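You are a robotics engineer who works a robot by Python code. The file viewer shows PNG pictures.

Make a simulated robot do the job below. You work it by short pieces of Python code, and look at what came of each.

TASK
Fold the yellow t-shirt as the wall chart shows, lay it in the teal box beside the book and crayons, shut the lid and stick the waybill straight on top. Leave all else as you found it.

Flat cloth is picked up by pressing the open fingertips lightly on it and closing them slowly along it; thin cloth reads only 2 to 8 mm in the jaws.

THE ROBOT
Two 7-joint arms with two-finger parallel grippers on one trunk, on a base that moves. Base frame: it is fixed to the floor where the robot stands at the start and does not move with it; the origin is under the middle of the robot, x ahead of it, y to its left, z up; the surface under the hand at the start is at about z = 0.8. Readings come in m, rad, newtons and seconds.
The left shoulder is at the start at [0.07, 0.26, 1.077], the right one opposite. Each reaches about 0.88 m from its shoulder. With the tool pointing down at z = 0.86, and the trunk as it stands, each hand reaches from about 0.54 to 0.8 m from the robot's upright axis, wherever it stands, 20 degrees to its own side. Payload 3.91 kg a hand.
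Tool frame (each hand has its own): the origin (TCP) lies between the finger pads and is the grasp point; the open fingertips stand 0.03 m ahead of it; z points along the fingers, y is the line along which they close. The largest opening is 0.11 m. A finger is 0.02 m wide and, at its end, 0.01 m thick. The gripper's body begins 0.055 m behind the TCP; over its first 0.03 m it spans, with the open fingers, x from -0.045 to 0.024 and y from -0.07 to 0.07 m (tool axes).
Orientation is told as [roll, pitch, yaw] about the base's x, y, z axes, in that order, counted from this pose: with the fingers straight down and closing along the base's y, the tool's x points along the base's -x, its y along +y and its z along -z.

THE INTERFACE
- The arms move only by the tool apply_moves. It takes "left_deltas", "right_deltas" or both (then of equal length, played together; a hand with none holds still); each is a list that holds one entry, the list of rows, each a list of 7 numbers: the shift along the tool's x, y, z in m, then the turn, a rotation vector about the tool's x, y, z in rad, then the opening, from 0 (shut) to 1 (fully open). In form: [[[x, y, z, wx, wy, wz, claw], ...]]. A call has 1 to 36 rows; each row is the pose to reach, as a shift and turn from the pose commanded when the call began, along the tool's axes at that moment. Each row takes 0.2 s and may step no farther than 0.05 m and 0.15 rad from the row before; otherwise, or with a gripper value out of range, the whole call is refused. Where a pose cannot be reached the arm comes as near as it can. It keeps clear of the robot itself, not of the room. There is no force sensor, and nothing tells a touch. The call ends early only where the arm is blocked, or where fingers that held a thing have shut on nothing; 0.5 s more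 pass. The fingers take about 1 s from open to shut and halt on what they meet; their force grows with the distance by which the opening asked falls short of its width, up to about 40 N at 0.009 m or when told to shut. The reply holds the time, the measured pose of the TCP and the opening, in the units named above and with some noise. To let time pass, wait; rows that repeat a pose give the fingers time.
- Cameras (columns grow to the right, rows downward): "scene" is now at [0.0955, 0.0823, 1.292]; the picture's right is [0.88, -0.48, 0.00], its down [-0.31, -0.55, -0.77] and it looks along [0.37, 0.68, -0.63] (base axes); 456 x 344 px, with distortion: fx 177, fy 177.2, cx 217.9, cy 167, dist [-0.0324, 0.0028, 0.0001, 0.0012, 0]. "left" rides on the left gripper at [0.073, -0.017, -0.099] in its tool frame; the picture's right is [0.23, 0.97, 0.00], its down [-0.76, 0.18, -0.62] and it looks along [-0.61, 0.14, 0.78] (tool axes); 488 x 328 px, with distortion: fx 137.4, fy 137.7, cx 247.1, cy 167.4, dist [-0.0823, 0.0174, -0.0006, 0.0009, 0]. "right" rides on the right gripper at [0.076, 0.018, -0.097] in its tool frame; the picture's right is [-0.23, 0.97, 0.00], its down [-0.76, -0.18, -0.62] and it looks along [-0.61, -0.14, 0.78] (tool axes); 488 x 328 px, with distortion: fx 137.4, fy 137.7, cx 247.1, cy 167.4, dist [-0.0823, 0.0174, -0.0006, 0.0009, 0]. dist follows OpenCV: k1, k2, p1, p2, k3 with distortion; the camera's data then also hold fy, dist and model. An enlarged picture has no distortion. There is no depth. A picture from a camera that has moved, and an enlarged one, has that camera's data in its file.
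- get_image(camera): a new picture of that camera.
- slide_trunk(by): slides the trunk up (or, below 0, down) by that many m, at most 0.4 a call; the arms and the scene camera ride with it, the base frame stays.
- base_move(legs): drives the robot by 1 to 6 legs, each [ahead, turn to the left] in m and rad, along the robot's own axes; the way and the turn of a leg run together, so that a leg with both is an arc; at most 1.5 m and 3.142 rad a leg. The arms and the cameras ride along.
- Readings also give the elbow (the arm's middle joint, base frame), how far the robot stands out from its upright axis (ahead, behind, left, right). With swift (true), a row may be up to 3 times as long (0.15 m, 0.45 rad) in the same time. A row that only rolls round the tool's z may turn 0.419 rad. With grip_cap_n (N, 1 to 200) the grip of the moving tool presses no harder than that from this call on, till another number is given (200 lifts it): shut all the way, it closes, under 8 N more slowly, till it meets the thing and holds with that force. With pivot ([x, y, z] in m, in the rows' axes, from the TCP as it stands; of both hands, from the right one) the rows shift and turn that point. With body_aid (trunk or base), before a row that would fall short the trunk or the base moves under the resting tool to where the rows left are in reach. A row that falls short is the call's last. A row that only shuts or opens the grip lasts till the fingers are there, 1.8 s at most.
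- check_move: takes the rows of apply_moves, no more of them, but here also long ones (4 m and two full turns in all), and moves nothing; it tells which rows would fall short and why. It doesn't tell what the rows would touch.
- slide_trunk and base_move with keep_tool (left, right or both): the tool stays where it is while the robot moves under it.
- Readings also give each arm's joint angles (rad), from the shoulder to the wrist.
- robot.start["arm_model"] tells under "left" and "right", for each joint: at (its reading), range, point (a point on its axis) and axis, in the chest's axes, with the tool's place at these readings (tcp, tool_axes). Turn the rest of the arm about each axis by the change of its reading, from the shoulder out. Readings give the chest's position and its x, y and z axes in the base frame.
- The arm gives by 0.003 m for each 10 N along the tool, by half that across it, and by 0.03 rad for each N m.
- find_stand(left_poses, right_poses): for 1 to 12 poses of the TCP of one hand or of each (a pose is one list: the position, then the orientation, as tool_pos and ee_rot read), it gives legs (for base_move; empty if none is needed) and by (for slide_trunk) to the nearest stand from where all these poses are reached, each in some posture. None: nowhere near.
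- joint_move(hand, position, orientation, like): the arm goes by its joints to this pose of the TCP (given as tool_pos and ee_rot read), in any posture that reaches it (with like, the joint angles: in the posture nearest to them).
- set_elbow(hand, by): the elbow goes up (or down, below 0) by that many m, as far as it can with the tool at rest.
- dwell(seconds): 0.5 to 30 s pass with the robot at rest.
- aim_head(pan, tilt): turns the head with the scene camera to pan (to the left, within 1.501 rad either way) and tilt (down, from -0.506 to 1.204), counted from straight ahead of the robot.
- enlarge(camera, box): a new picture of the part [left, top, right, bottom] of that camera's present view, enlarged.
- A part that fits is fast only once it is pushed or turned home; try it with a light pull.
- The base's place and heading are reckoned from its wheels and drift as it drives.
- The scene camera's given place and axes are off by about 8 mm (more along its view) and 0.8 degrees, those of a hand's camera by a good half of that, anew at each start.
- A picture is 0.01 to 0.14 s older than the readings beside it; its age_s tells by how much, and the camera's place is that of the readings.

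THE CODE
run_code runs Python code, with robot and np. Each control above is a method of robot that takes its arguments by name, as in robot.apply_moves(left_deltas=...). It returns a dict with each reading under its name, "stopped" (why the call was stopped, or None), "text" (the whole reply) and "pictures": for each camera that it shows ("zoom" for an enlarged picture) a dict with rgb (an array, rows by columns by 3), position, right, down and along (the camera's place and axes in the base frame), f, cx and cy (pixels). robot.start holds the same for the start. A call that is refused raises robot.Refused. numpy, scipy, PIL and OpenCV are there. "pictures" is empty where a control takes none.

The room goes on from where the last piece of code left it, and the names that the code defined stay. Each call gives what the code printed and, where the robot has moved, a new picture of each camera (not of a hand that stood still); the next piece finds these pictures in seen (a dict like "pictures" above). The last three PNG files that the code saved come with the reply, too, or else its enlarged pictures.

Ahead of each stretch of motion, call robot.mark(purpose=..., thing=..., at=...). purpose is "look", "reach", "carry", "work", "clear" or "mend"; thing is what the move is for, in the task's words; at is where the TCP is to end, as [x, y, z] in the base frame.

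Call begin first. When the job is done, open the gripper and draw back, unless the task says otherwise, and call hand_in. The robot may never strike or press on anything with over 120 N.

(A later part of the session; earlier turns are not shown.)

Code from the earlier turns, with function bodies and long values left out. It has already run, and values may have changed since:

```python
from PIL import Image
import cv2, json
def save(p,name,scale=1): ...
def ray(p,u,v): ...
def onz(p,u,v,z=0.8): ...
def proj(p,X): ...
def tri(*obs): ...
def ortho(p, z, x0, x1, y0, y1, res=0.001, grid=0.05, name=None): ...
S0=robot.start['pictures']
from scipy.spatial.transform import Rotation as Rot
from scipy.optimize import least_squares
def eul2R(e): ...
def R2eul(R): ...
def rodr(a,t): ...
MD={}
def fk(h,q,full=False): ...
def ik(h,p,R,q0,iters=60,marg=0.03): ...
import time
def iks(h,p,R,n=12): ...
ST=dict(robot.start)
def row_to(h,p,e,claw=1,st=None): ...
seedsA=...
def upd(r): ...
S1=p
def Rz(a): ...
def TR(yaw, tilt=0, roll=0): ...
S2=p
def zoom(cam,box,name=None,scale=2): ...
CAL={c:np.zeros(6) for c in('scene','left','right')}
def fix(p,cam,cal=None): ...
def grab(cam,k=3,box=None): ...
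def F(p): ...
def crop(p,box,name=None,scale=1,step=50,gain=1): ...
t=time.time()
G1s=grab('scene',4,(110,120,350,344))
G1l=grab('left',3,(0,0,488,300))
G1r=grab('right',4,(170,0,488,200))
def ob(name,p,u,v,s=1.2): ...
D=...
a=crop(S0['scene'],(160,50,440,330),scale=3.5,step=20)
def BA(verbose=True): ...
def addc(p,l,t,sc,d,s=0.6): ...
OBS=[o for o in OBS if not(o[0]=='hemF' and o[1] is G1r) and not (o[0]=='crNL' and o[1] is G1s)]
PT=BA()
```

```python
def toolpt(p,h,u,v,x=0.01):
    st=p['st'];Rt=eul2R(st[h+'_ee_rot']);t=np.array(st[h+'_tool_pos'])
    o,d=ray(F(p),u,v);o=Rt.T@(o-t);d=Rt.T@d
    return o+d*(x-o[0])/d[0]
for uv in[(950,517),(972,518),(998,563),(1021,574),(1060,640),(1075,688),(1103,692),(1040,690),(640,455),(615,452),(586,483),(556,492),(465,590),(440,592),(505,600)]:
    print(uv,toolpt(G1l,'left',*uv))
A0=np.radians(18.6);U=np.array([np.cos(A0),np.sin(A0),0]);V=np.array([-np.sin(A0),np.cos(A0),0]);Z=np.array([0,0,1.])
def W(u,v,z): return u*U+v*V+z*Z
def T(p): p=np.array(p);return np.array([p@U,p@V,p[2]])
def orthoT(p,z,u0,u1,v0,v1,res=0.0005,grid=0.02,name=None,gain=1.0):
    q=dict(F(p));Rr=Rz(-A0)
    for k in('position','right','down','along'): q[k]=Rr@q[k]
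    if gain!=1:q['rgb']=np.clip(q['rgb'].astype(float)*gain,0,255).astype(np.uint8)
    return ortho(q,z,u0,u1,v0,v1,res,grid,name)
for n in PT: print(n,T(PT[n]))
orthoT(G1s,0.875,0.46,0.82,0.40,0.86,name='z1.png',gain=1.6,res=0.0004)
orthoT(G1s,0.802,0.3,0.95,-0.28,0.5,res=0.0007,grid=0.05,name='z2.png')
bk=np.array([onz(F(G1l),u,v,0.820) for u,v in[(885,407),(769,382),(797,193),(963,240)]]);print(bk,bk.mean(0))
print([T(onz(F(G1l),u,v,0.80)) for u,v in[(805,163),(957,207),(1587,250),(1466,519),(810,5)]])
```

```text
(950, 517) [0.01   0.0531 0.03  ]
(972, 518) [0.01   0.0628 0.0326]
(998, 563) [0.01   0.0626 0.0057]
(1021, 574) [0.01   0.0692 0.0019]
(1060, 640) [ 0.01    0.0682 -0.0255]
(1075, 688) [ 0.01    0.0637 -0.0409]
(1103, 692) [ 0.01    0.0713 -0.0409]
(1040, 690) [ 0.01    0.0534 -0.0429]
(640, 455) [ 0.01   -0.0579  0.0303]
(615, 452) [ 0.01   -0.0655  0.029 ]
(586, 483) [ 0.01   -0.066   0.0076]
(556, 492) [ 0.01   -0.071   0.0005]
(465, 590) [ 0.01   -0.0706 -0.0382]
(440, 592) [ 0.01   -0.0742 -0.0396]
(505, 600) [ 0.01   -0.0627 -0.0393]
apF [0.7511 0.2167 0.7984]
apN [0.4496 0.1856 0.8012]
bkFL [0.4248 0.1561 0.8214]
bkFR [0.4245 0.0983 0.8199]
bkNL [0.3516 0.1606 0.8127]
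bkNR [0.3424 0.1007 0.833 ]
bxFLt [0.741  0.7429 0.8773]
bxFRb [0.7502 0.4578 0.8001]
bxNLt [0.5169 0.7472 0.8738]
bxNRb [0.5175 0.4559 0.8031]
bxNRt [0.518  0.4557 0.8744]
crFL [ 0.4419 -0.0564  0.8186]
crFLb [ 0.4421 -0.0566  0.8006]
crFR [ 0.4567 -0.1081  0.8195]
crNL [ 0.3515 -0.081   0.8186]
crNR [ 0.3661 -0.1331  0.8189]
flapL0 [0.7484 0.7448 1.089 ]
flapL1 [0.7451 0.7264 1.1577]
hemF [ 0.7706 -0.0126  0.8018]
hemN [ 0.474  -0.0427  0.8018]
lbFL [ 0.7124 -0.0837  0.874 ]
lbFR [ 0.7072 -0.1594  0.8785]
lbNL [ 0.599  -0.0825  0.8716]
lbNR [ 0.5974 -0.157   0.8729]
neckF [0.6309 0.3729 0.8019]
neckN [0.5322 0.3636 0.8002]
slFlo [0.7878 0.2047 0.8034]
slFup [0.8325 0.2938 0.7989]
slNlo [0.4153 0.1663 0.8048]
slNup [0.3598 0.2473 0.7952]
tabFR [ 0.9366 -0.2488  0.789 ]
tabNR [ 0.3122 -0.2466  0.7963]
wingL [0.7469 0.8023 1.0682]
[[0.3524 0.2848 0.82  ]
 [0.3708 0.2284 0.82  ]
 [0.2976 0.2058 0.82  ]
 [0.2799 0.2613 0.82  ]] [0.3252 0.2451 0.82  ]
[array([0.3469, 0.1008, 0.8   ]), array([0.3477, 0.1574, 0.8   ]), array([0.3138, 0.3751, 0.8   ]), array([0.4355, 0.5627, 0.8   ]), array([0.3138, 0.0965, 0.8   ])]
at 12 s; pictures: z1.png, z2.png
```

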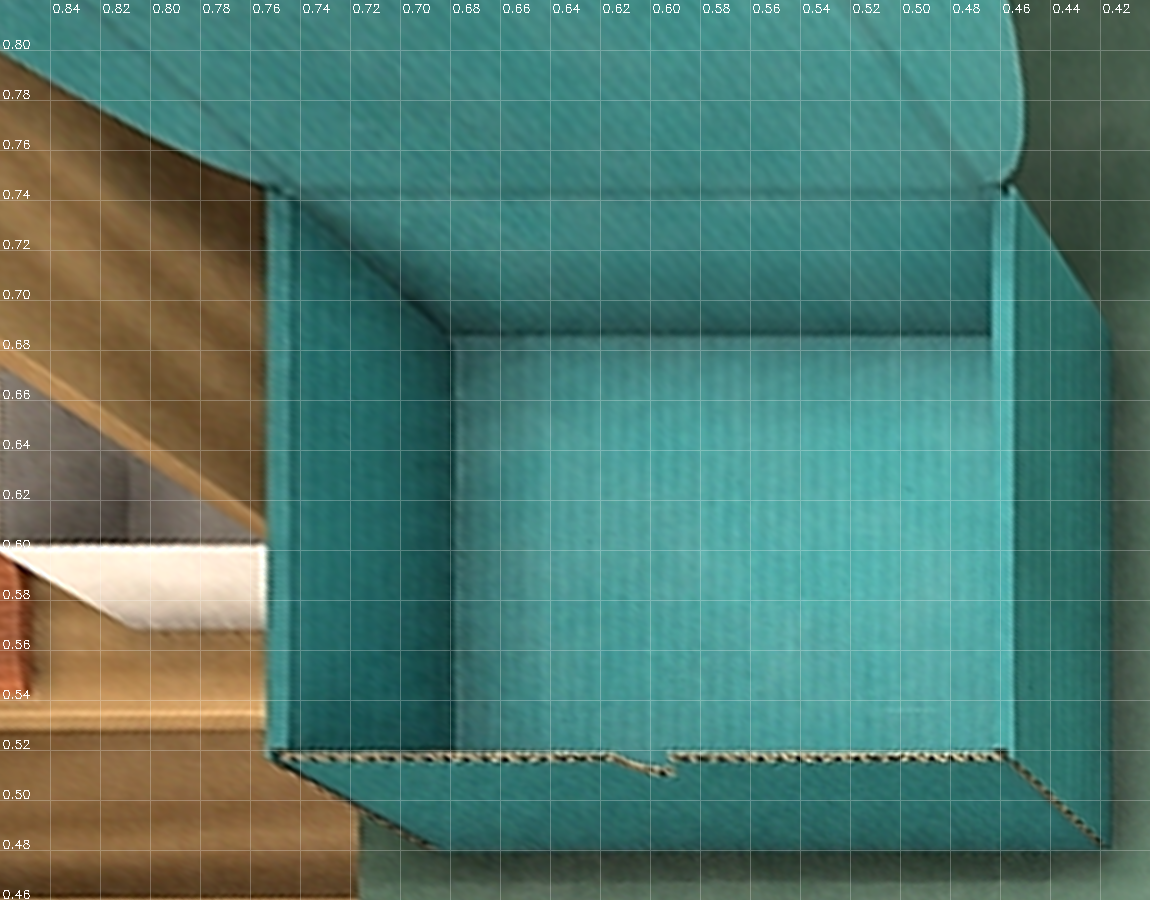

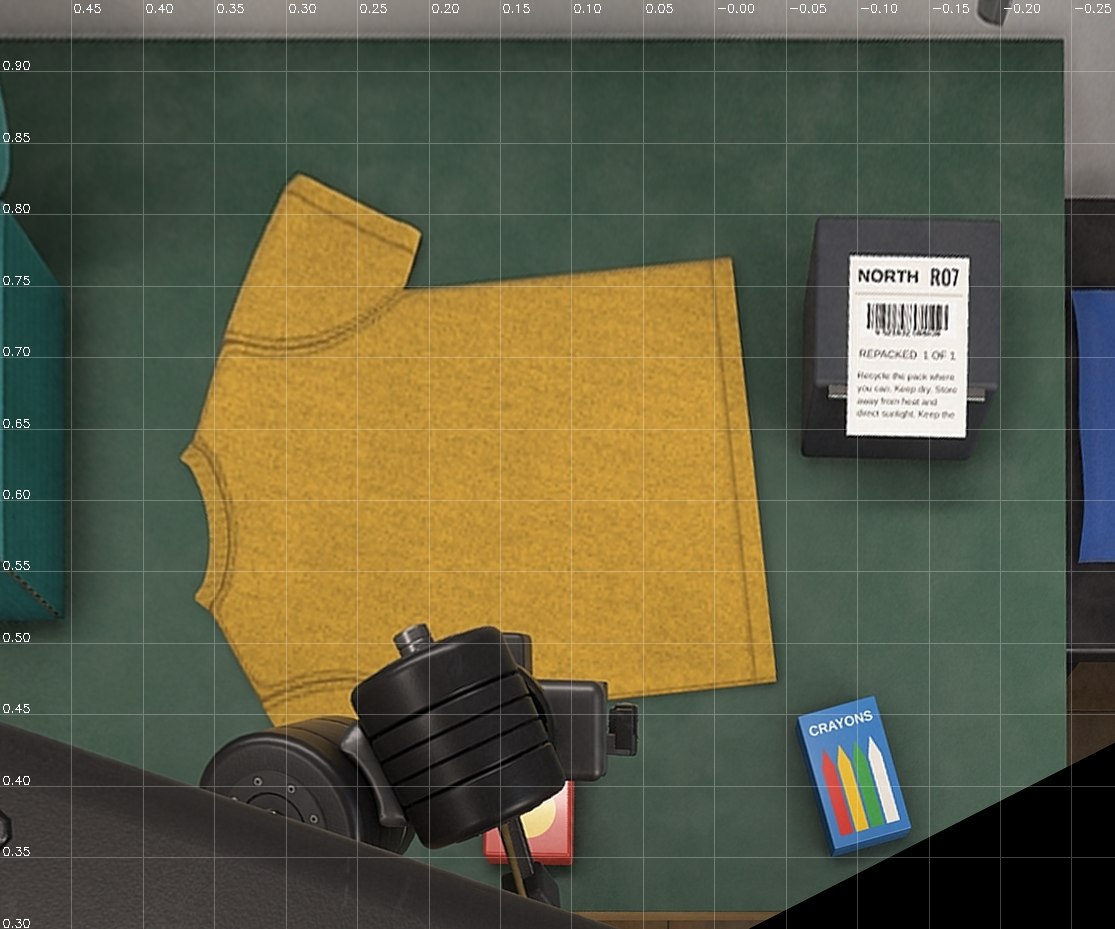

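```python
from scipy.interpolate import PchipInterpolator
CMD={}
def sync(*hs,claw=None):
    for h in hs or('left','right'):
        c=CMD[h][2] if h in CMD else ST[h+'_opening']/0.11
        CMD[h]=(np.array(ST[h+'_tool_pos'],float),eul2R(ST[h+'_ee_rot']),c if claw is None else claw)
sync()
def path(h,wps,start=None):
    """wps: (pos,R,opening in m,rows); None keeps the last value"""
    p,R,c=start or CMD[h];P=[p];Rs=[R];C=[c];ts=[0]
    for w in wps:
        P.append(P[-1] if w[0] is None else np.array(w[0],float));Rs.append(Rs[-1] if w[1] is None else w[1])
        C.append(C[-1] if w[2] is None else w[2]/0.11);ts.append(ts[-1]+w[3])
    Rm=Rot.from_matrix(np.array([Rs[0],Rs[-1]])).mean().as_matrix()
    rv=[Rot.from_matrix(Rm.T@r).as_rotvec() for r in Rs]
    Pt=np.array([T(x) for x in P])
    f=PchipInterpolator(ts,np.c_[Pt,np.array(rv)]);out=[]
    for k in range(1,ts[-1]+1):
        x=f(k);out.append((W(*x[:3]),Rm@Rot.from_rotvec(x[3:]).as_matrix(),float(np.clip(np.interp(k,ts,C),0,1))))
    return out
def rows(start,seq):
    p0,Rc,_=start
    return [[float(x) for x in np.r_[Rc.T@(p-p0),Rot.from_matrix(Rc.T@R).as_rotvec(),c]] for p,R,c in seq]
def steps(start,seq):
    s=[start]+list(seq)
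    return max(np.linalg.norm(a[0]-b[0]) for a,b in zip(s,s[1:])),max(Rot.from_matrix(a[1].T@b[1]).magnitude() for a,b in zip(s,s[1:]))
def chest(st=None):
    st=st or ST;return np.array(st['chest position']),np.array(st['chest axes']).T
def sim(h,seq,q=None,ch=None,verbose=True):
    c,Rc=ch or chest();q=np.array(ST[h+'_joint angles']) if q is None else q;bad=[];m=MD[h];mm=9
    for i,(p,R,_) in enumerate(seq):
        q2,ok=ik(h,Rc.T@(p-c),Rc.T@R,q)
        if not ok: bad.append(i)
        q=q2
    if verbose: print(h,'own model: short rows',bad,'end',np.round(q,2))
    return bad,q
def check(**seqs):
    for h,s in seqs.items(): print(h,len(s),'rows, steps',np.round(steps(CMD[h],s),3))
    n=max(len(s) for s in seqs.values());idx=np.unique(np.linspace(0,n-1,min(n,36)).round().astype(int))
    print(robot.check_move(**{h+'_deltas':[rows(CMD[h],[s[min(i,len(s)-1)] for i in idx])] for h,s in seqs.items()})['text'])
def show(*hs):
    for h in hs or('left','right'):
        print(h,'uvz',T(ST[h+'_tool_pos']),'err',np.round(1000*(T(ST[h+'_tool_pos'])-T(CMD[h][0])),1),'rot',np.round(np.degrees(ST[h+'_ee_rot']),1),'open',ST[h+'_opening'],'q',ST[h+'_joint angles'])
    print('t',ST['time_s'],'chest',ST['chest position'],'base',ST['robot x, y, heading'])
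def play(left=None,right=None,**kw):
    seqs={h:list(s) for h,s in(('left',left),('right',right)) if s is not None}
    n=max(len(s) for s in seqs.values())
    for h,s in seqs.items():
        s+= [s[-1]]*(n-len(s));a,b=steps(CMD[h],s)
        assert kw.get('swift') or (a<=0.0499 and b<=0.1499),(h,a,b)
    for i in range(0,n,36):
        r=upd(robot.apply_moves(**{h+'_deltas':[rows(CMD[h],s[i:i+36])] for h,s in seqs.items()},**kw))
        for h,s in seqs.items(): CMD[h]=s[i:i+36][-1]
        if r['stopped'] or 'short' in r['text']:
            print(r['text']);sync(*seqs);show(*seqs);return False
    show(*seqs);return True
def mark(purpose,thing,at): robot.mark(purpose=purpose,thing=thing,at=[float(round(x,3)) for x in at])
YT=18.6
BK=np.array([0.3245,0.247,0.834])-0.006*U
s1=path('left',[(BK+[0,0,0.045],TR(17.6,14),0.08,3),(BK,TR(17.6,8),0.08,3)])
s2=path('left',[(BK+[0.01,0,0.07],TR(17.6,18),None,3),(W(0.48,0.33,0.95),TR(YT,25),None,6),(W(0.655,0.517,0.945),TR(YT,14),None,8),(W(0.684,0.517,0.90),TR(YT,9),None,3),(W(0.684,0.517,0.838),TR(YT,8),None,3)],start=s1[-1])
sim('left',s1+s2);check(left=s1+s2)
```

```text
left own model: short rows [] end [ 0.75  0.53  0.88  0.42  0.48 -1.11 -1.1 ]
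left 29 rows, steps [0.049 0.075]
every row is in reach
at 12 s; pictures: scene
```

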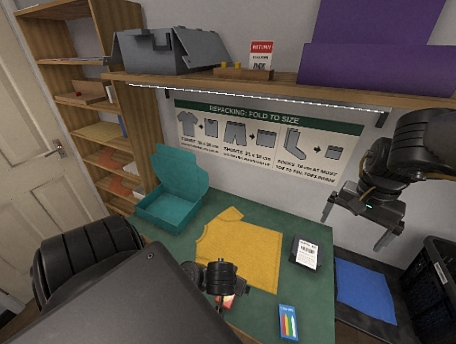

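```python
mark('reach','book',BK)
play(left=s1)
play(left=path('left',[(None,None,0.0,1)]),grip_cap_n=12)
g=grab('left',2,(120,0,400,220));save(g,'z1.png',1.5)
```

```text
left uvz [0.3804 0.1307 0.8337] err [ 0.   0.1 -0.3] rot [-0.1 -8.1 17.6] open 0.0796 q [-0.295, 0.133, -0.185, 2.061, 0.016, -1.623, 0.511]
t 13.4 chest [0.0003, -0.0, 1.3668] base [0.0016, 0.001, -0.001]
left uvz [0.3801 0.131  0.8336] err [-0.2  0.4 -0.4] rot [-0.1 -8.1 17.6] open 0.0594 q [-0.295, 0.131, -0.183, 2.061, 0.017, -1.623, 0.51]
t 15.4 chest [0.0002, 0.0002, 1.3668] base [0.0016, 0.001, -0.001]
at 15 s; pictures: scene, left, z1.png
```

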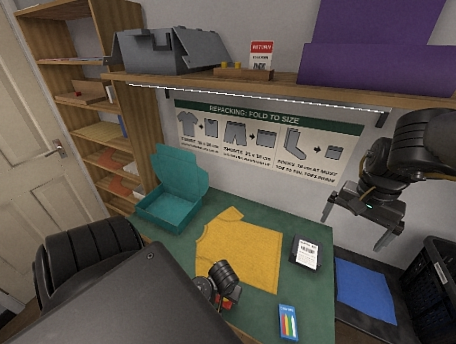

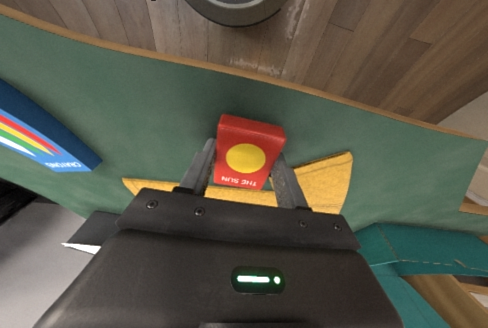

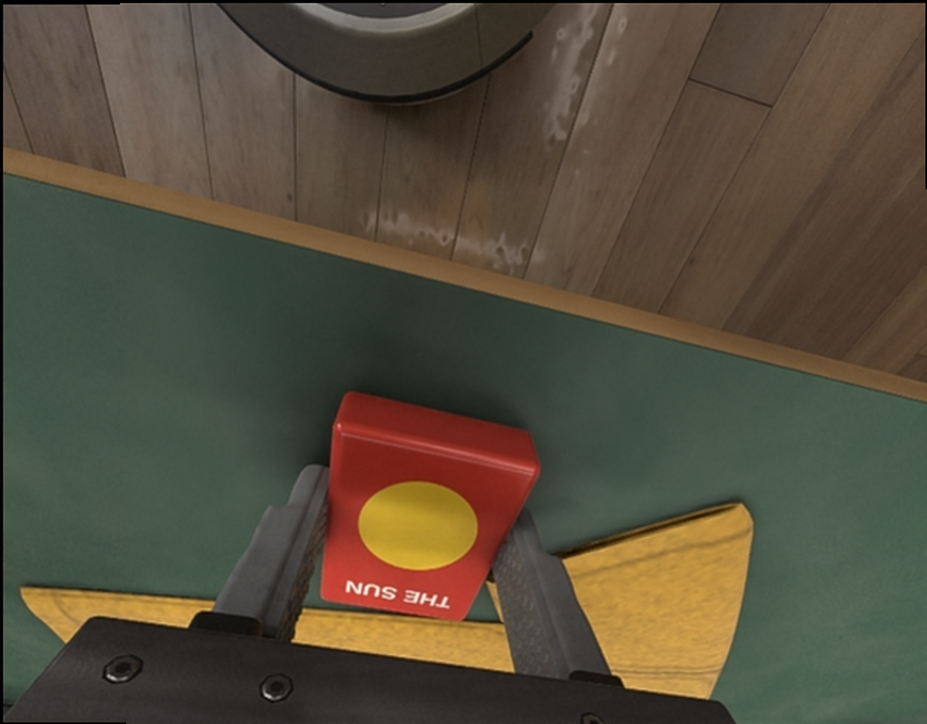

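```python
G2l=g
mark('carry','book',W(0.684,0.518,0.838))
s=path('left',[(BK+[0.01,0,0.07],TR(17.6,18),None,3),(W(0.48,0.33,0.95),TR(YT,25),None,7),(W(0.672,0.518,0.94),TR(YT,12),None,10)])
play(left=s)
G3l=grab('left',3,(60,0,488,230));save(G3l,'z1.png')
orthoT(G3l,0.875,0.46,0.82,0.40,0.80,name='z2.png',gain=1.3,res=0.0004)
```

```text
left uvz [0.6707 0.518  0.9405] err [-1.3  0.   0.5] rot [ -0.1 -12.   18.6] open 0.0594 q [0.581, 0.45, 0.716, 1.058, 0.689, -1.595, -1.192]
t 20.1 chest [-0.0002, 0.0001, 1.3668] base [0.0016, 0.001, -0.001]
at 20 s; pictures: scene, left, z1.png, z2.png
```

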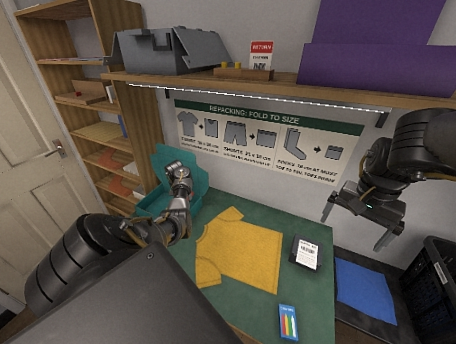

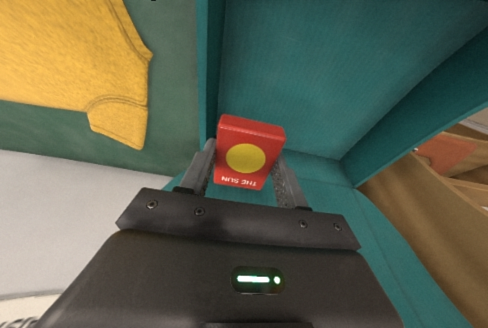

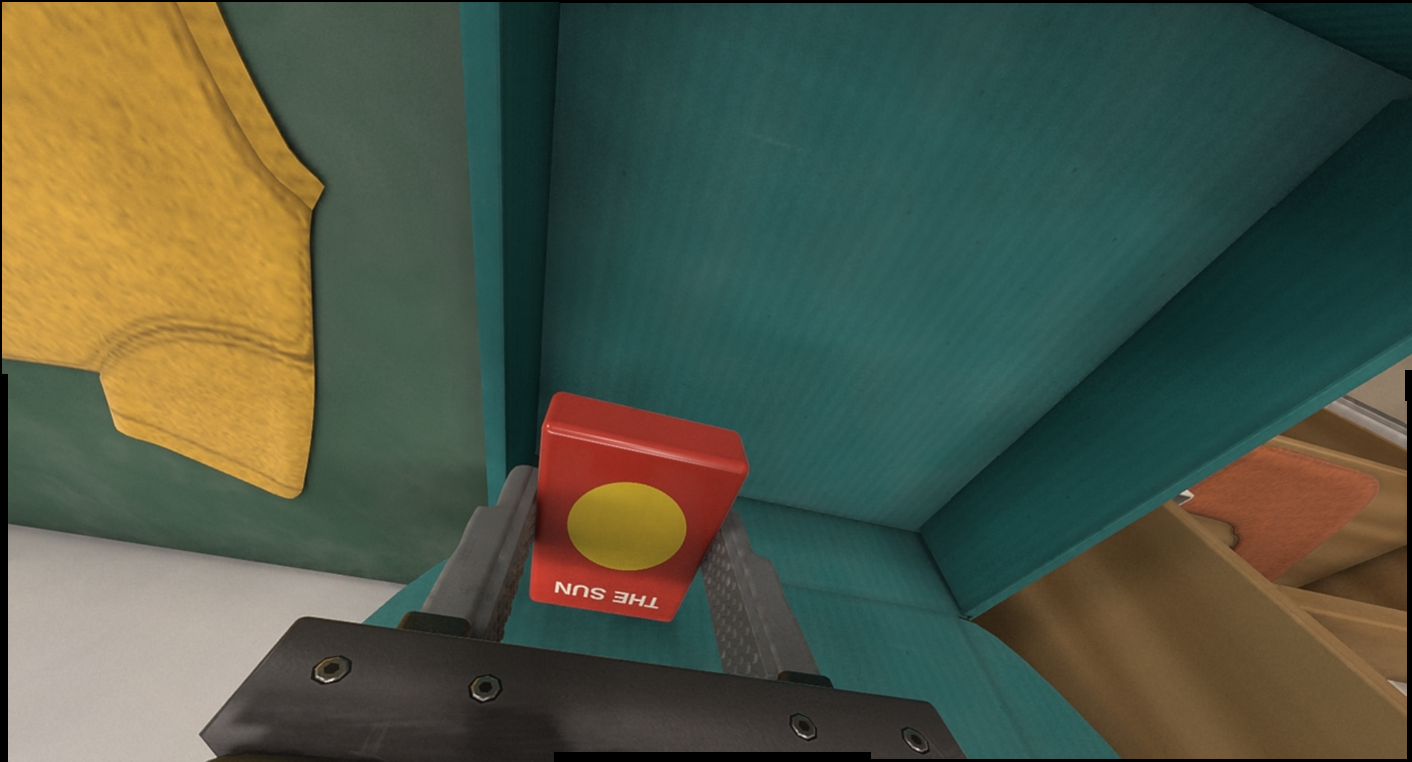

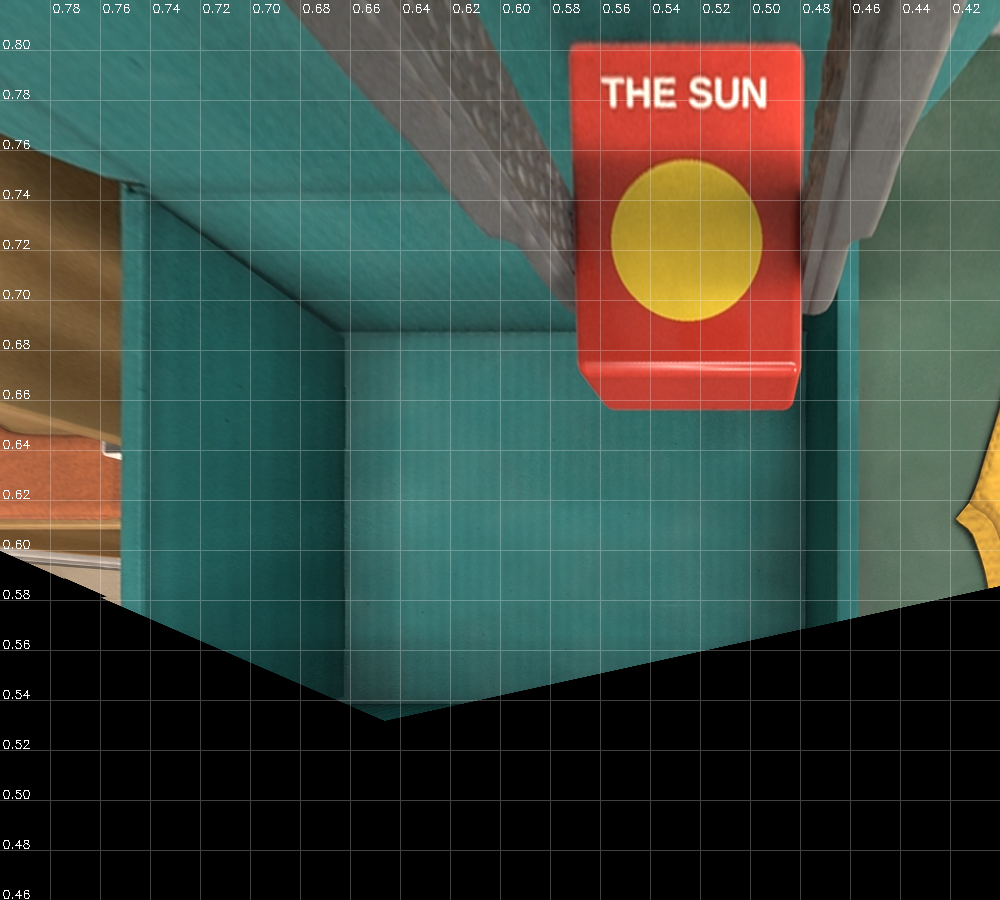

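```python
PB=W(0.686,0.519,0.8375)
s=path('left',[(W(0.685,0.519,0.895),TR(YT,9),None,3),(PB,TR(YT,8),None,4)])
CR=np.array([0.413,0.040,0.834])
s3=path('left',[(PB+0.003*V,None,0.069,2)],start=(PB,TR(YT,8),0.0594/0.11))
s4=path('left',[(W(0.675,0.524,0.925),TR(YT,14),0.069,4),(W(0.56,0.36,0.945),TR(YT+4,25),0.076,6),(CR+[-0.005,0,0.075],TR(33.8,20),0.076,13)],start=s3[-1])
s5=path('left',[(CR,TR(33.8,8),0.076,4)],start=s4[-1])
sim('left',s+s3+s4+s5);check(left=s+s3+s4+s5)
if play(left=s):
    mark('clear','book',PB)
    play(left=[(PB+0.002*V,TR(YT,8),0.069/0.11),(PB+0.003*V,TR(YT,8),0.069/0.11)])
    mark('reach','crayons',CR)
    play(left=s4)
    G4l=grab('left',3,(100,0,400,220));save(G4l,'z1.png')
    print([onz(F(G4l),0,0)])
    ortho(F(G4l),0.819,0.33,0.52,-0.06,0.14,res=0.0003,grid=0.01,name='z2.png')
```

```text
left own model: short rows [] end [ 0.22  0.02 -0.85  1.59  0.25 -1.71  1.17]
left 36 rows, steps [0.043 0.052]
every row is in reach
left uvz [0.6855 0.5202 0.837 ] err [-0.5  1.2 -0.5] rot [ 0.1 -7.7 18.6] open 0.0594 q [0.747, 0.546, 0.852, 0.398, 0.429, -1.112, -1.038]
t 22.1 chest [0.0003, 0.0006, 1.3661] base [0.0016, 0.001, -0.001]
left uvz [0.6856 0.5222 0.8374] err [-0.4  0.2 -0.1] rot [ 0.1 -7.7 18.6] open 0.0684 q [0.752, 0.555, 0.85, 0.379, 0.415, -1.105, -1.028]
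t 22.7 chest [0.0002, 0.0005, 1.3661] base [0.0016, 0.001, -0.001]
left uvz [ 0.3993 -0.0927  0.9085] err [-0.2 -0.5 -0.5] rot [  0.  -20.1  34. ] open 0.0766 q [0.394, 0.126, -1.136, 1.822, 0.171, -1.929, 1.52]
t 27.7 chest [0.0004, -0.0008, 1.3666] base [0.0016, 0.001, -0.001]
[array([ 0.4432, -0.1269,  0.8   ])]
at 28 s; pictures: scene, left, z1.png, z2.png
```

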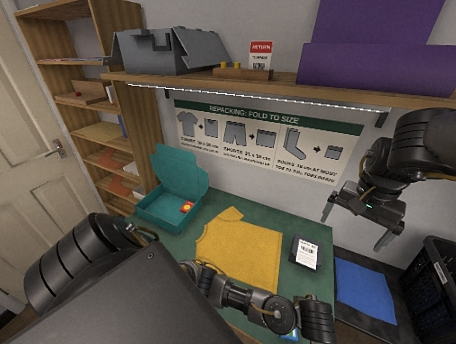

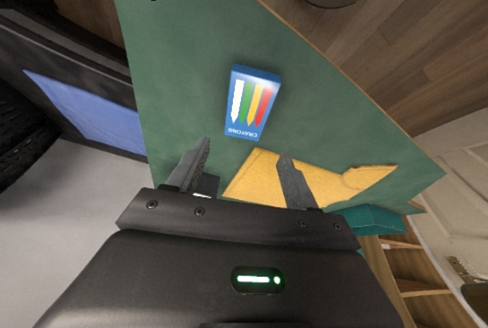

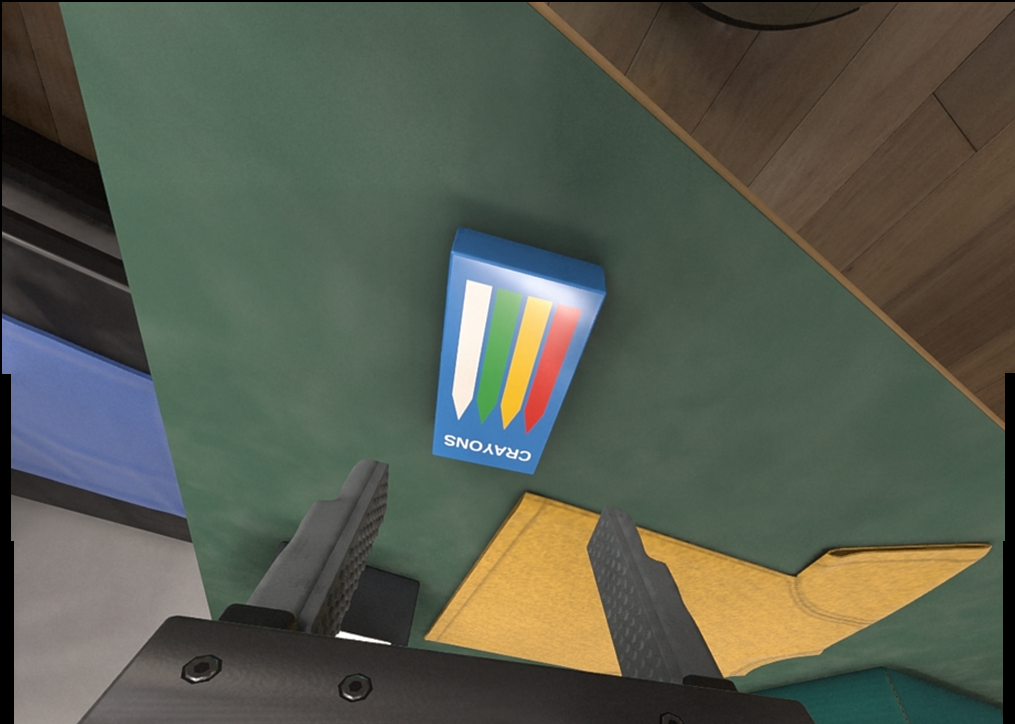

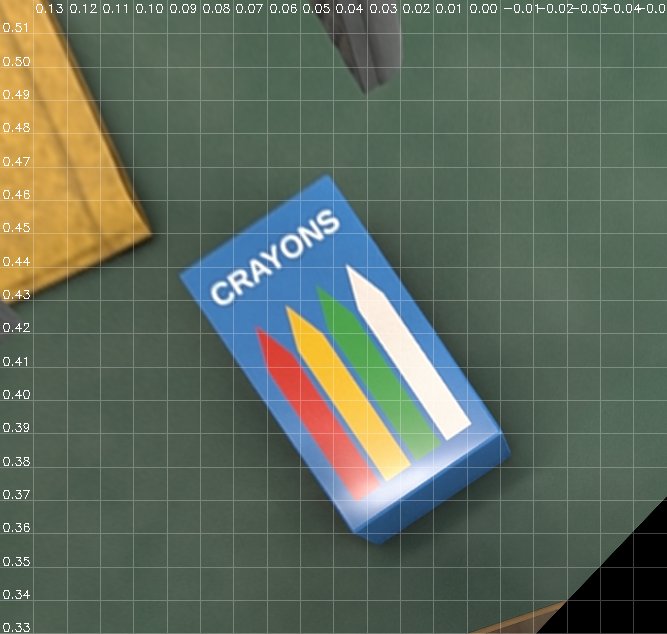

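```python
CR=np.array([0.4138,0.0395,0.834])
play(left=path('left',[(CR,TR(33.8,8),0.076,4)]))
play(left=path('left',[(None,None,0.0,1)]),grip_cap_n=7)
PC=W(0.592,0.5165,0.8375)
s=path('left',[(CR+[0.003,0.005,0.06],TR(33,18),None,3),(W(0.50,0.26,0.94),TR(YT+4,25),None,10),(W(0.585,0.5165,0.935),TR(YT,14),None,9),(PC+[0,0,0.045],TR(YT,9),None,3),(PC,TR(YT,8),None,4)])
sim('left',s);check(left=s)
if 0.05<ST['left_opening']<0.058:
    mark('carry','crayons',PC)
    play(left=s)
    g=grab('left',2,(100,0,400,220));save(g,'z1.png',1.5)
```

```text
left uvz [ 0.4046 -0.0945  0.8338] err [-0.2  0.1 -0.2] rot [ 0.1 -7.8 34. ] open 0.0766 q [0.215, 0.009, -0.824, 1.592, 0.195, -1.714, 1.215]
t 29.0 chest [0.0001, 0.0001, 1.3666] base [0.0016, 0.001, -0.001]
left uvz [ 0.4048 -0.0949  0.8336] err [-0.  -0.3 -0.4] rot [ 0.1 -7.9 34. ] open 0.0541 q [0.215, 0.009, -0.826, 1.59, 0.195, -1.712, 1.215]
t 31.0 chest [0.0002, 0.0001, 1.3666] base [0.0016, 0.001, -0.001]
left own model: short rows [] end [ 0.47  0.33  0.92  1.04  0.77 -1.43 -1.41]
left 29 rows, steps [0.048 0.071]
every row is in reach
left uvz [0.5909 0.5166 0.8374] err [-1.1  0.1 -0.1] rot [-0.1 -8.3 18.7] open 0.0541 q [0.452, 0.328, 0.929, 1.063, 0.737, -1.438, -1.377]
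t 37.3 chest [0.0002, 0.0004, 1.3673] base [0.0016, 0.001, -0.001]
at 37 s; pictures: scene, left, z1.png
```

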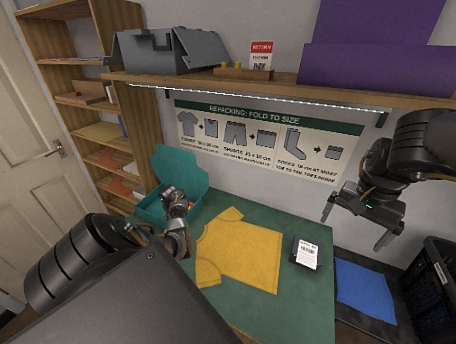

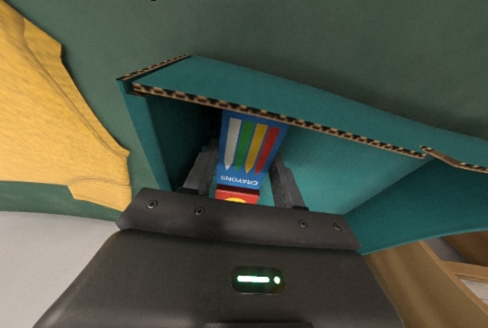

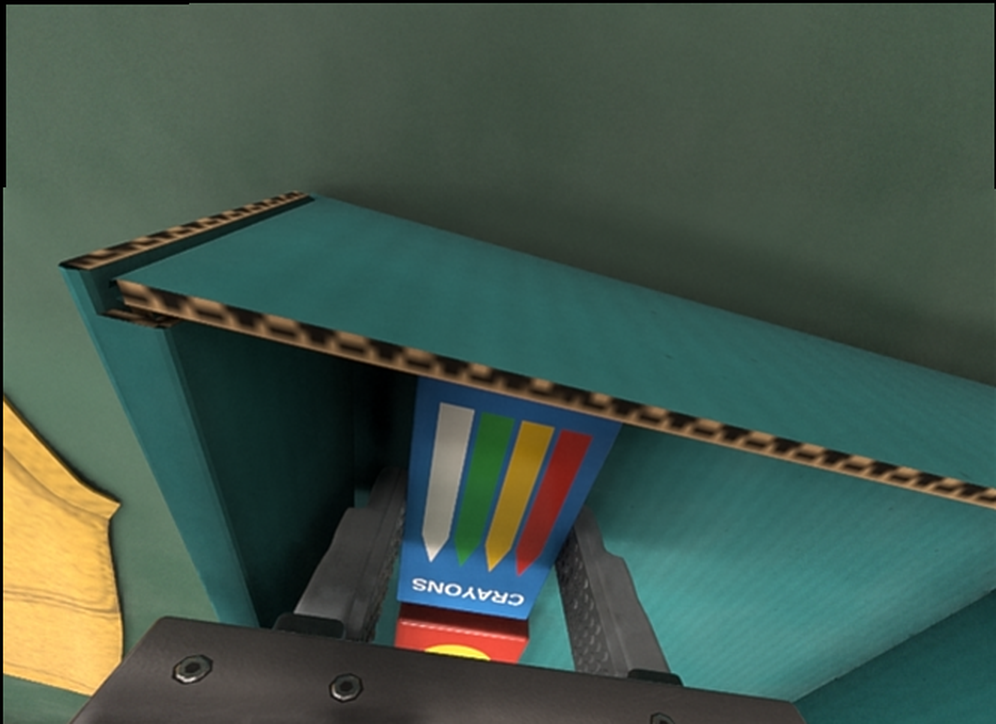

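```python
YS=24.4;As=np.array([np.cos(np.radians(YS)),np.sin(np.radians(YS)),0]);Bs=np.array([-As[1],As[0],0]);O=W(0.6223,-0.0277,0)
def Sh(a,b,z): return O+a*As+b*Bs+z*Z
def iSh(p): d=np.array(p)-O;return np.array([d@As,d@Bs,d[2]])
def tcp(tip,R):
    # TCP for the fingertips' lowest edge at height tip[2]
    return np.array(tip)-0.03*R[:,2]+Z*0.008*abs(R[2,0])
def foldpath(a_p,b_p,a_end,tilts,n,z0=0.80,zend=0.812,peak=0.9,yaw=YS,b_end=None):
    out=[];r=abs(a_end-a_p)/2
    ft=PchipInterpolator(np.linspace(0,1,len(tilts)),tilts)
    for k in range(1,n+1):
        t=k/n;s=0.5*t+0.5*(3*t*t-2*t**3)
        x=2*s-1;e=0.25
        h=(np.sqrt(1+e*e)-np.sqrt(x*x+e*e))/(np.sqrt(1+e*e)-e)
        R=TR(yaw,float(ft(t)))
        out.append((tcp(Sh(a_p+(a_end-a_p)*s,b_p+((b_end or b_p)-b_p)*s,z0+(zend-z0)*s+peak*r*h),R),R,0.0))
    return out
def stand(x,y,hd,cz): return np.array([x,y,cz]),Rz(np.radians(hd))
def mir(q): return q
seedR=[np.array([0.5,0.2,0,1.2,0,-1.7,0]),np.array([0.6,0.6,0.7,1.4,0.5,-1.3,-0.5]),np.array([0.6,0.6,-0.7,1.4,-0.5,-1.3,0.5])]
def simA(h,seq,ch):
    best=None
    for s0 in seedsA+seedR:
        bad,q=sim(h,seq,q=s0,ch=ch,verbose=False)
        if best is None or len(bad)<len(best): best=bad
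        if not bad:break
    return best
for hd,d,cz in[(24.4,0,1.367),(30,0.0,1.367),(30,0.08,1.367),(30,0.12,1.367),(30,0.12,1.32),(30,0.12,1.28),(30,0.15,1.32),(30,0.15,1.367)]:
    ch=stand(d*np.cos(np.radians(hd)),d*np.sin(np.radians(hd)),hd,cz)
    print(hd,d,cz,'near L',simA('left',foldpath(-0.213,0.283,0.05,[15,20,0],14),ch),'R',simA('right',foldpath(-0.137,0.035,-0.02,[15,12,0],14),ch),
      'far L',simA('left',foldpath(0.213,0.283,-0.05,[12,25,55],14),ch),'R',simA('right',foldpath(0.137,0.035,0.02,[12,25,55],14),ch))
```

```text
24.4 0 1.367 near L [] R [] far L [0, 1, 2, 3, 4, 5, 6, 7, 8, 9, 10, 11, 12, 13] R [0, 1, 2, 3]
30 0.0 1.367 near L [13] R [] far L [0, 1, 2, 3] R [0, 1, 2, 4, 5, 6, 7, 8, 9, 10, 11, 12, 13]
30 0.08 1.367 near L [] R [] far L [0, 1] R []
30 0.12 1.367 near L [] R [] far L [0] R []
30 0.12 1.32 near L [6] R [] far L [] R []
30 0.12 1.28 near L [4, 5, 6, 7, 8, 9] R [3, 4, 5, 6, 7, 8, 9, 10, 11, 12, 13] far L [] R []
30 0.15 1.32 near L [6] R [] far L [] R []
30 0.15 1.367 near L [] R [] far L [] R []
at 37 s; pictures: none, as the robot has not moved
```

```python
a=F(S0['scene']);b=dict(F(G1s));b['position']=b['position']-np.array([0,0,0.29])
print('screw',tri((a,205.7,219),(b,184,552)))
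X=tri((a,205.7,219),(b,184,552))[0]
for p,uv in((a,(210,208)),(a,(300,338)),(F(S1),(405,243)),(F(S1),(200,342))): print(onz(p,*uv,X[2]))
print(robot.find_stand(left_poses=[list(Sh(0.213,0.283,0.83))+list(R2eul(TR(YS,12)))],right_poses=[list(Sh(0.137,0.035,0.83))+list(R2eul(TR(YS,12)))])['text'])
```

```text
screw (array([0.1224, 0.1625, 1.1576]), [0.00030854733987196315, 0.0003085473398719325])
[0.1314 0.1719 1.1576]
[0.1338 0.0654 1.1576]
[ 0.1302 -0.1752  1.1576]
[ 0.1339 -0.0151  1.1576]
legs: [[0.0, 0.785], [0.3182, 0.0], [0.0, -0.785]]
by: -0.1
at 37 s; pictures: scene
```

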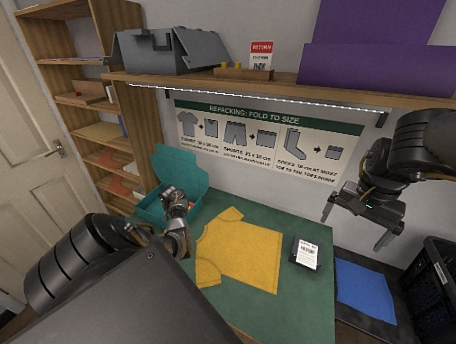

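```python
HD=30;BP=0.12*np.array([np.cos(np.radians(HD)),np.sin(np.radians(HD)),0]);RB=Rz(np.radians(HD))
def rel(p,R): return RB.T@(p-BP),RB.T@R
pl,Rl=rel(Sh(-0.20,0.283,0.925),TR(YS,25));pr,Rr=rel(Sh(-0.14,0.035,0.925),TR(YS,25));print(pl,pr)
mark('clear','crayons',PC+[0,0,0.1])
c=0.064/0.11
play(left=[(PC+0.002*V,TR(YT,8),c),(PC+0.003*V,TR(YT,8),c)],grip_cap_n=200)
s=path('left',[(W(0.585,0.52,0.925),TR(YT,14),0.064,4),(W(0.47,0.33,0.94),TR(10,25),0.045,7),(pl+[0.04,0.02,0],Rl,0.045,9)])
sim('left',s);check(left=s)
mark('reach','yellow t-shirt',Sh(-0.20,0.283,0.925))
play(left=s)
c0,_=chest()
qs=[ik('right',pr-c0,Rr,s0) for s0 in seedR];print([(np.round(q,2),ok) for q,ok in qs])
qR=[q for q,ok in qs if ok][0];q0=np.array(ST['right_joint angles'])
for t in np.linspace(0,1,11):
    p,R,P,A=fk('right',q0+(qR-q0)*t,True);print(T(p+c0),T(P[5]+c0),T(P[3]+c0))
print('shelf',tri((F(S2),300,85),(F(S2),300,85))[0] if 0 else [T(onz(F(S2),300,93,z)) for z in(1.36,1.40,1.44)])
```

```text
[0.3131 0.151  0.925 ] [ 0.3486 -0.1017  0.925 ]
left uvz [0.5907 0.5203 0.8371] err [-1.3  0.8 -0.4] rot [-0.1 -8.3 18.7] open 0.0642 q [0.456, 0.335, 0.937, 1.052, 0.726, -1.433, -1.377]
t 38.2 chest [0.0002, 0.0004, 1.3673] base [0.0016, 0.001, -0.001]
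left own model: short rows [] end [-0.19  0.24 -0.4   2.29 -0.34 -1.61  0.7 ]
left 20 rows, steps [0.042 0.043]
every row is in reach
left uvz [0.3888 0.0488 0.9248] err [-0.4 -0.6 -0.2] rot [  0.2 -25.1  -5.7] open 0.0451 q [-0.187, 0.239, -0.396, 2.288, -0.363, -1.611, 0.73]
t 42.6 chest [0.0007, -0.0001, 1.3669] base [0.0016, 0.001, -0.001]
[(array([ 0.15,  0.33, -0.95,  2.19, -0.3 , -1.8 ,  1.36]), True), (array([-0.04,  0.12, -0.55,  2.19, -0.84, -1.82,  1.46]), True), (array([-0.03,  0.13, -0.57,  2.19, -0.81, -1.82,  1.45]), True)]
[ 0.5095 -0.1391  1.238 ] [ 0.5094 -0.1389  1.428 ] [ 0.2838 -0.248   1.5985]
[ 0.4935 -0.0771  1.1606] [ 0.4922 -0.118   1.3461] [ 0.3222 -0.2804  1.5386]
[ 0.4693 -0.0134  1.1137] [ 0.463  -0.0968  1.2843] [ 0.3472 -0.309   1.4694]
[0.4485 0.0398 1.0945] [ 0.4293 -0.0795  1.2411] [ 0.357  -0.3334  1.3941]
[0.4388 0.0721 1.0928] [ 0.3968 -0.0694  1.2124] [ 0.3506 -0.3532  1.3164]
[0.4409 0.077  1.0944] [ 0.3678 -0.0684  1.1925] [ 0.3278 -0.3682  1.2402]
[0.4479 0.0533 1.0861] [ 0.3425 -0.0767  1.176 ] [ 0.2892 -0.3788  1.1695]
[0.448  0.0047 1.0603] [ 0.3185 -0.0934  1.159 ] [ 0.2363 -0.3851  1.108 ]
[ 0.4279 -0.0612  1.0181] [ 0.2927 -0.1168  1.1395] [ 0.1716 -0.3881  1.059 ]
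[ 0.3785 -0.135   0.9683] [ 0.2621 -0.1446  1.1181] [ 0.0983 -0.3886  1.025 ]
[ 0.298  -0.2075  0.925 ] [ 0.2247 -0.1746  1.0971] [ 0.02   -0.3877  1.0079]
shelf [array([1.3835, 0.0998, 1.36  ]), array([1.1652, 0.0872, 1.4   ]), array([0.9469, 0.0746, 1.44  ])]
at 43 s; pictures: scene, left
```

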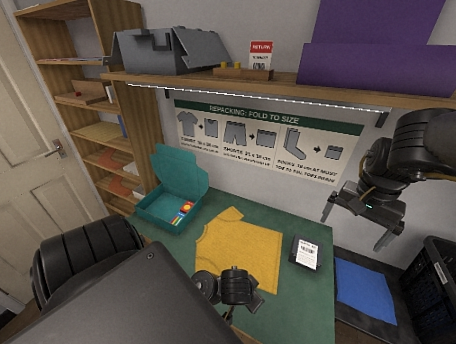

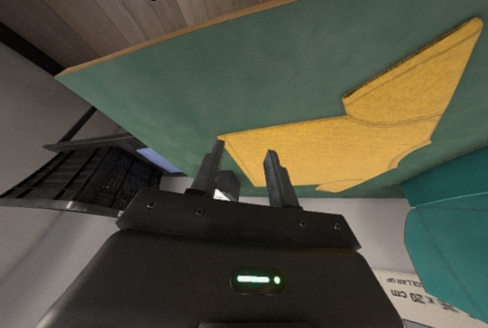

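```python
mark('reach','yellow t-shirt',Sh(-0.14,0.035,0.925))
r=upd(robot.joint_move(hand='right',position=[float(x) for x in pr+[0.03,0,0]],orientation=[float(x) for x in R2eul(Rr)],like=[float(x) for x in qR]));sync();show('right')
if not r['stopped']:
    r=upd(robot.base_move(legs=[[0,float(np.radians(HD))],[0.12,0]]));print(r['text']);sync();show()
    r=upd(robot.aim_head(pan=0.1,tilt=0.95))
    G5s=grab('scene',4,(60,40,380,300));save(G5s,'z1.png')
    G5l=grab('left',3,(0,0,488,230));G5r=grab('right',3,(0,0,488,230));save(G5l,'z2.png');save(G5r,'z3.png')
```

```text
right uvz [ 0.3262 -0.2172  0.9248] err [0. 0. 0.] rot [ -0.2 -25.   -5.5] open 0.11 q [0.168, 0.304, -0.887, 2.135, -0.241, -1.773, 1.246]
t 47.6 chest [0.0001, 0.0001, 1.3667] base [0.0016, 0.001, -0.001]
time_s: 50.4
left_tool_pos: [0.3158, 0.3845, 0.9256]
left_ee_rot: [0.002, -0.44, 0.435]
left_opening: 0.0451
left_joint angles: [-0.192, 0.23, -0.386, 2.286, -0.354, -1.611, 0.71]
left_elbow: [-0.046, 0.362, 0.997]
right_tool_pos: [0.4763, 0.1624, 0.9256]
right_ee_rot: [-0.002, -0.44, 0.435]
right_opening: 0.11
right_joint angles: [0.168, 0.304, -0.887, 2.135, -0.241, -1.773, 1.248]
right_elbow: [0.409, -0.166, 1.007]
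trunk travel left (down, up): [-0.877, 0.063]
robot x, y, heading: [0.1014, 0.0586, 0.534]
stands out: [0.4, 0.28, 0.4, 0.42]
chest position: [0.0978, 0.0574, 1.3667]
chest axes: [[0.8616, 0.5076, 0.0028], [-0.5076, 0.8616, -0.0001], [-0.0025, -0.0013, 1.0]]
head pan, tilt: [0.799, 0.6]
left uvz [0.4219 0.2637 0.9256] err [0. 0. 0.] rot [  0.1 -25.2  24.9] open 0.0451 q [-0.192, 0.23, -0.386, 2.286, -0.354, -1.611, 0.71]
right uvz [0.5032 0.002  0.9256] err [0. 0. 0.] rot [ -0.1 -25.2  24.9] open 0.11 q [0.168, 0.304, -0.887, 2.135, -0.241, -1.773, 1.248]
t 50.4 chest [0.0978, 0.0574, 1.3667] base [0.1014, 0.0586, 0.534]
at 52 s; pictures: scene, right, left, z1.png, z2.png, z3.png
```

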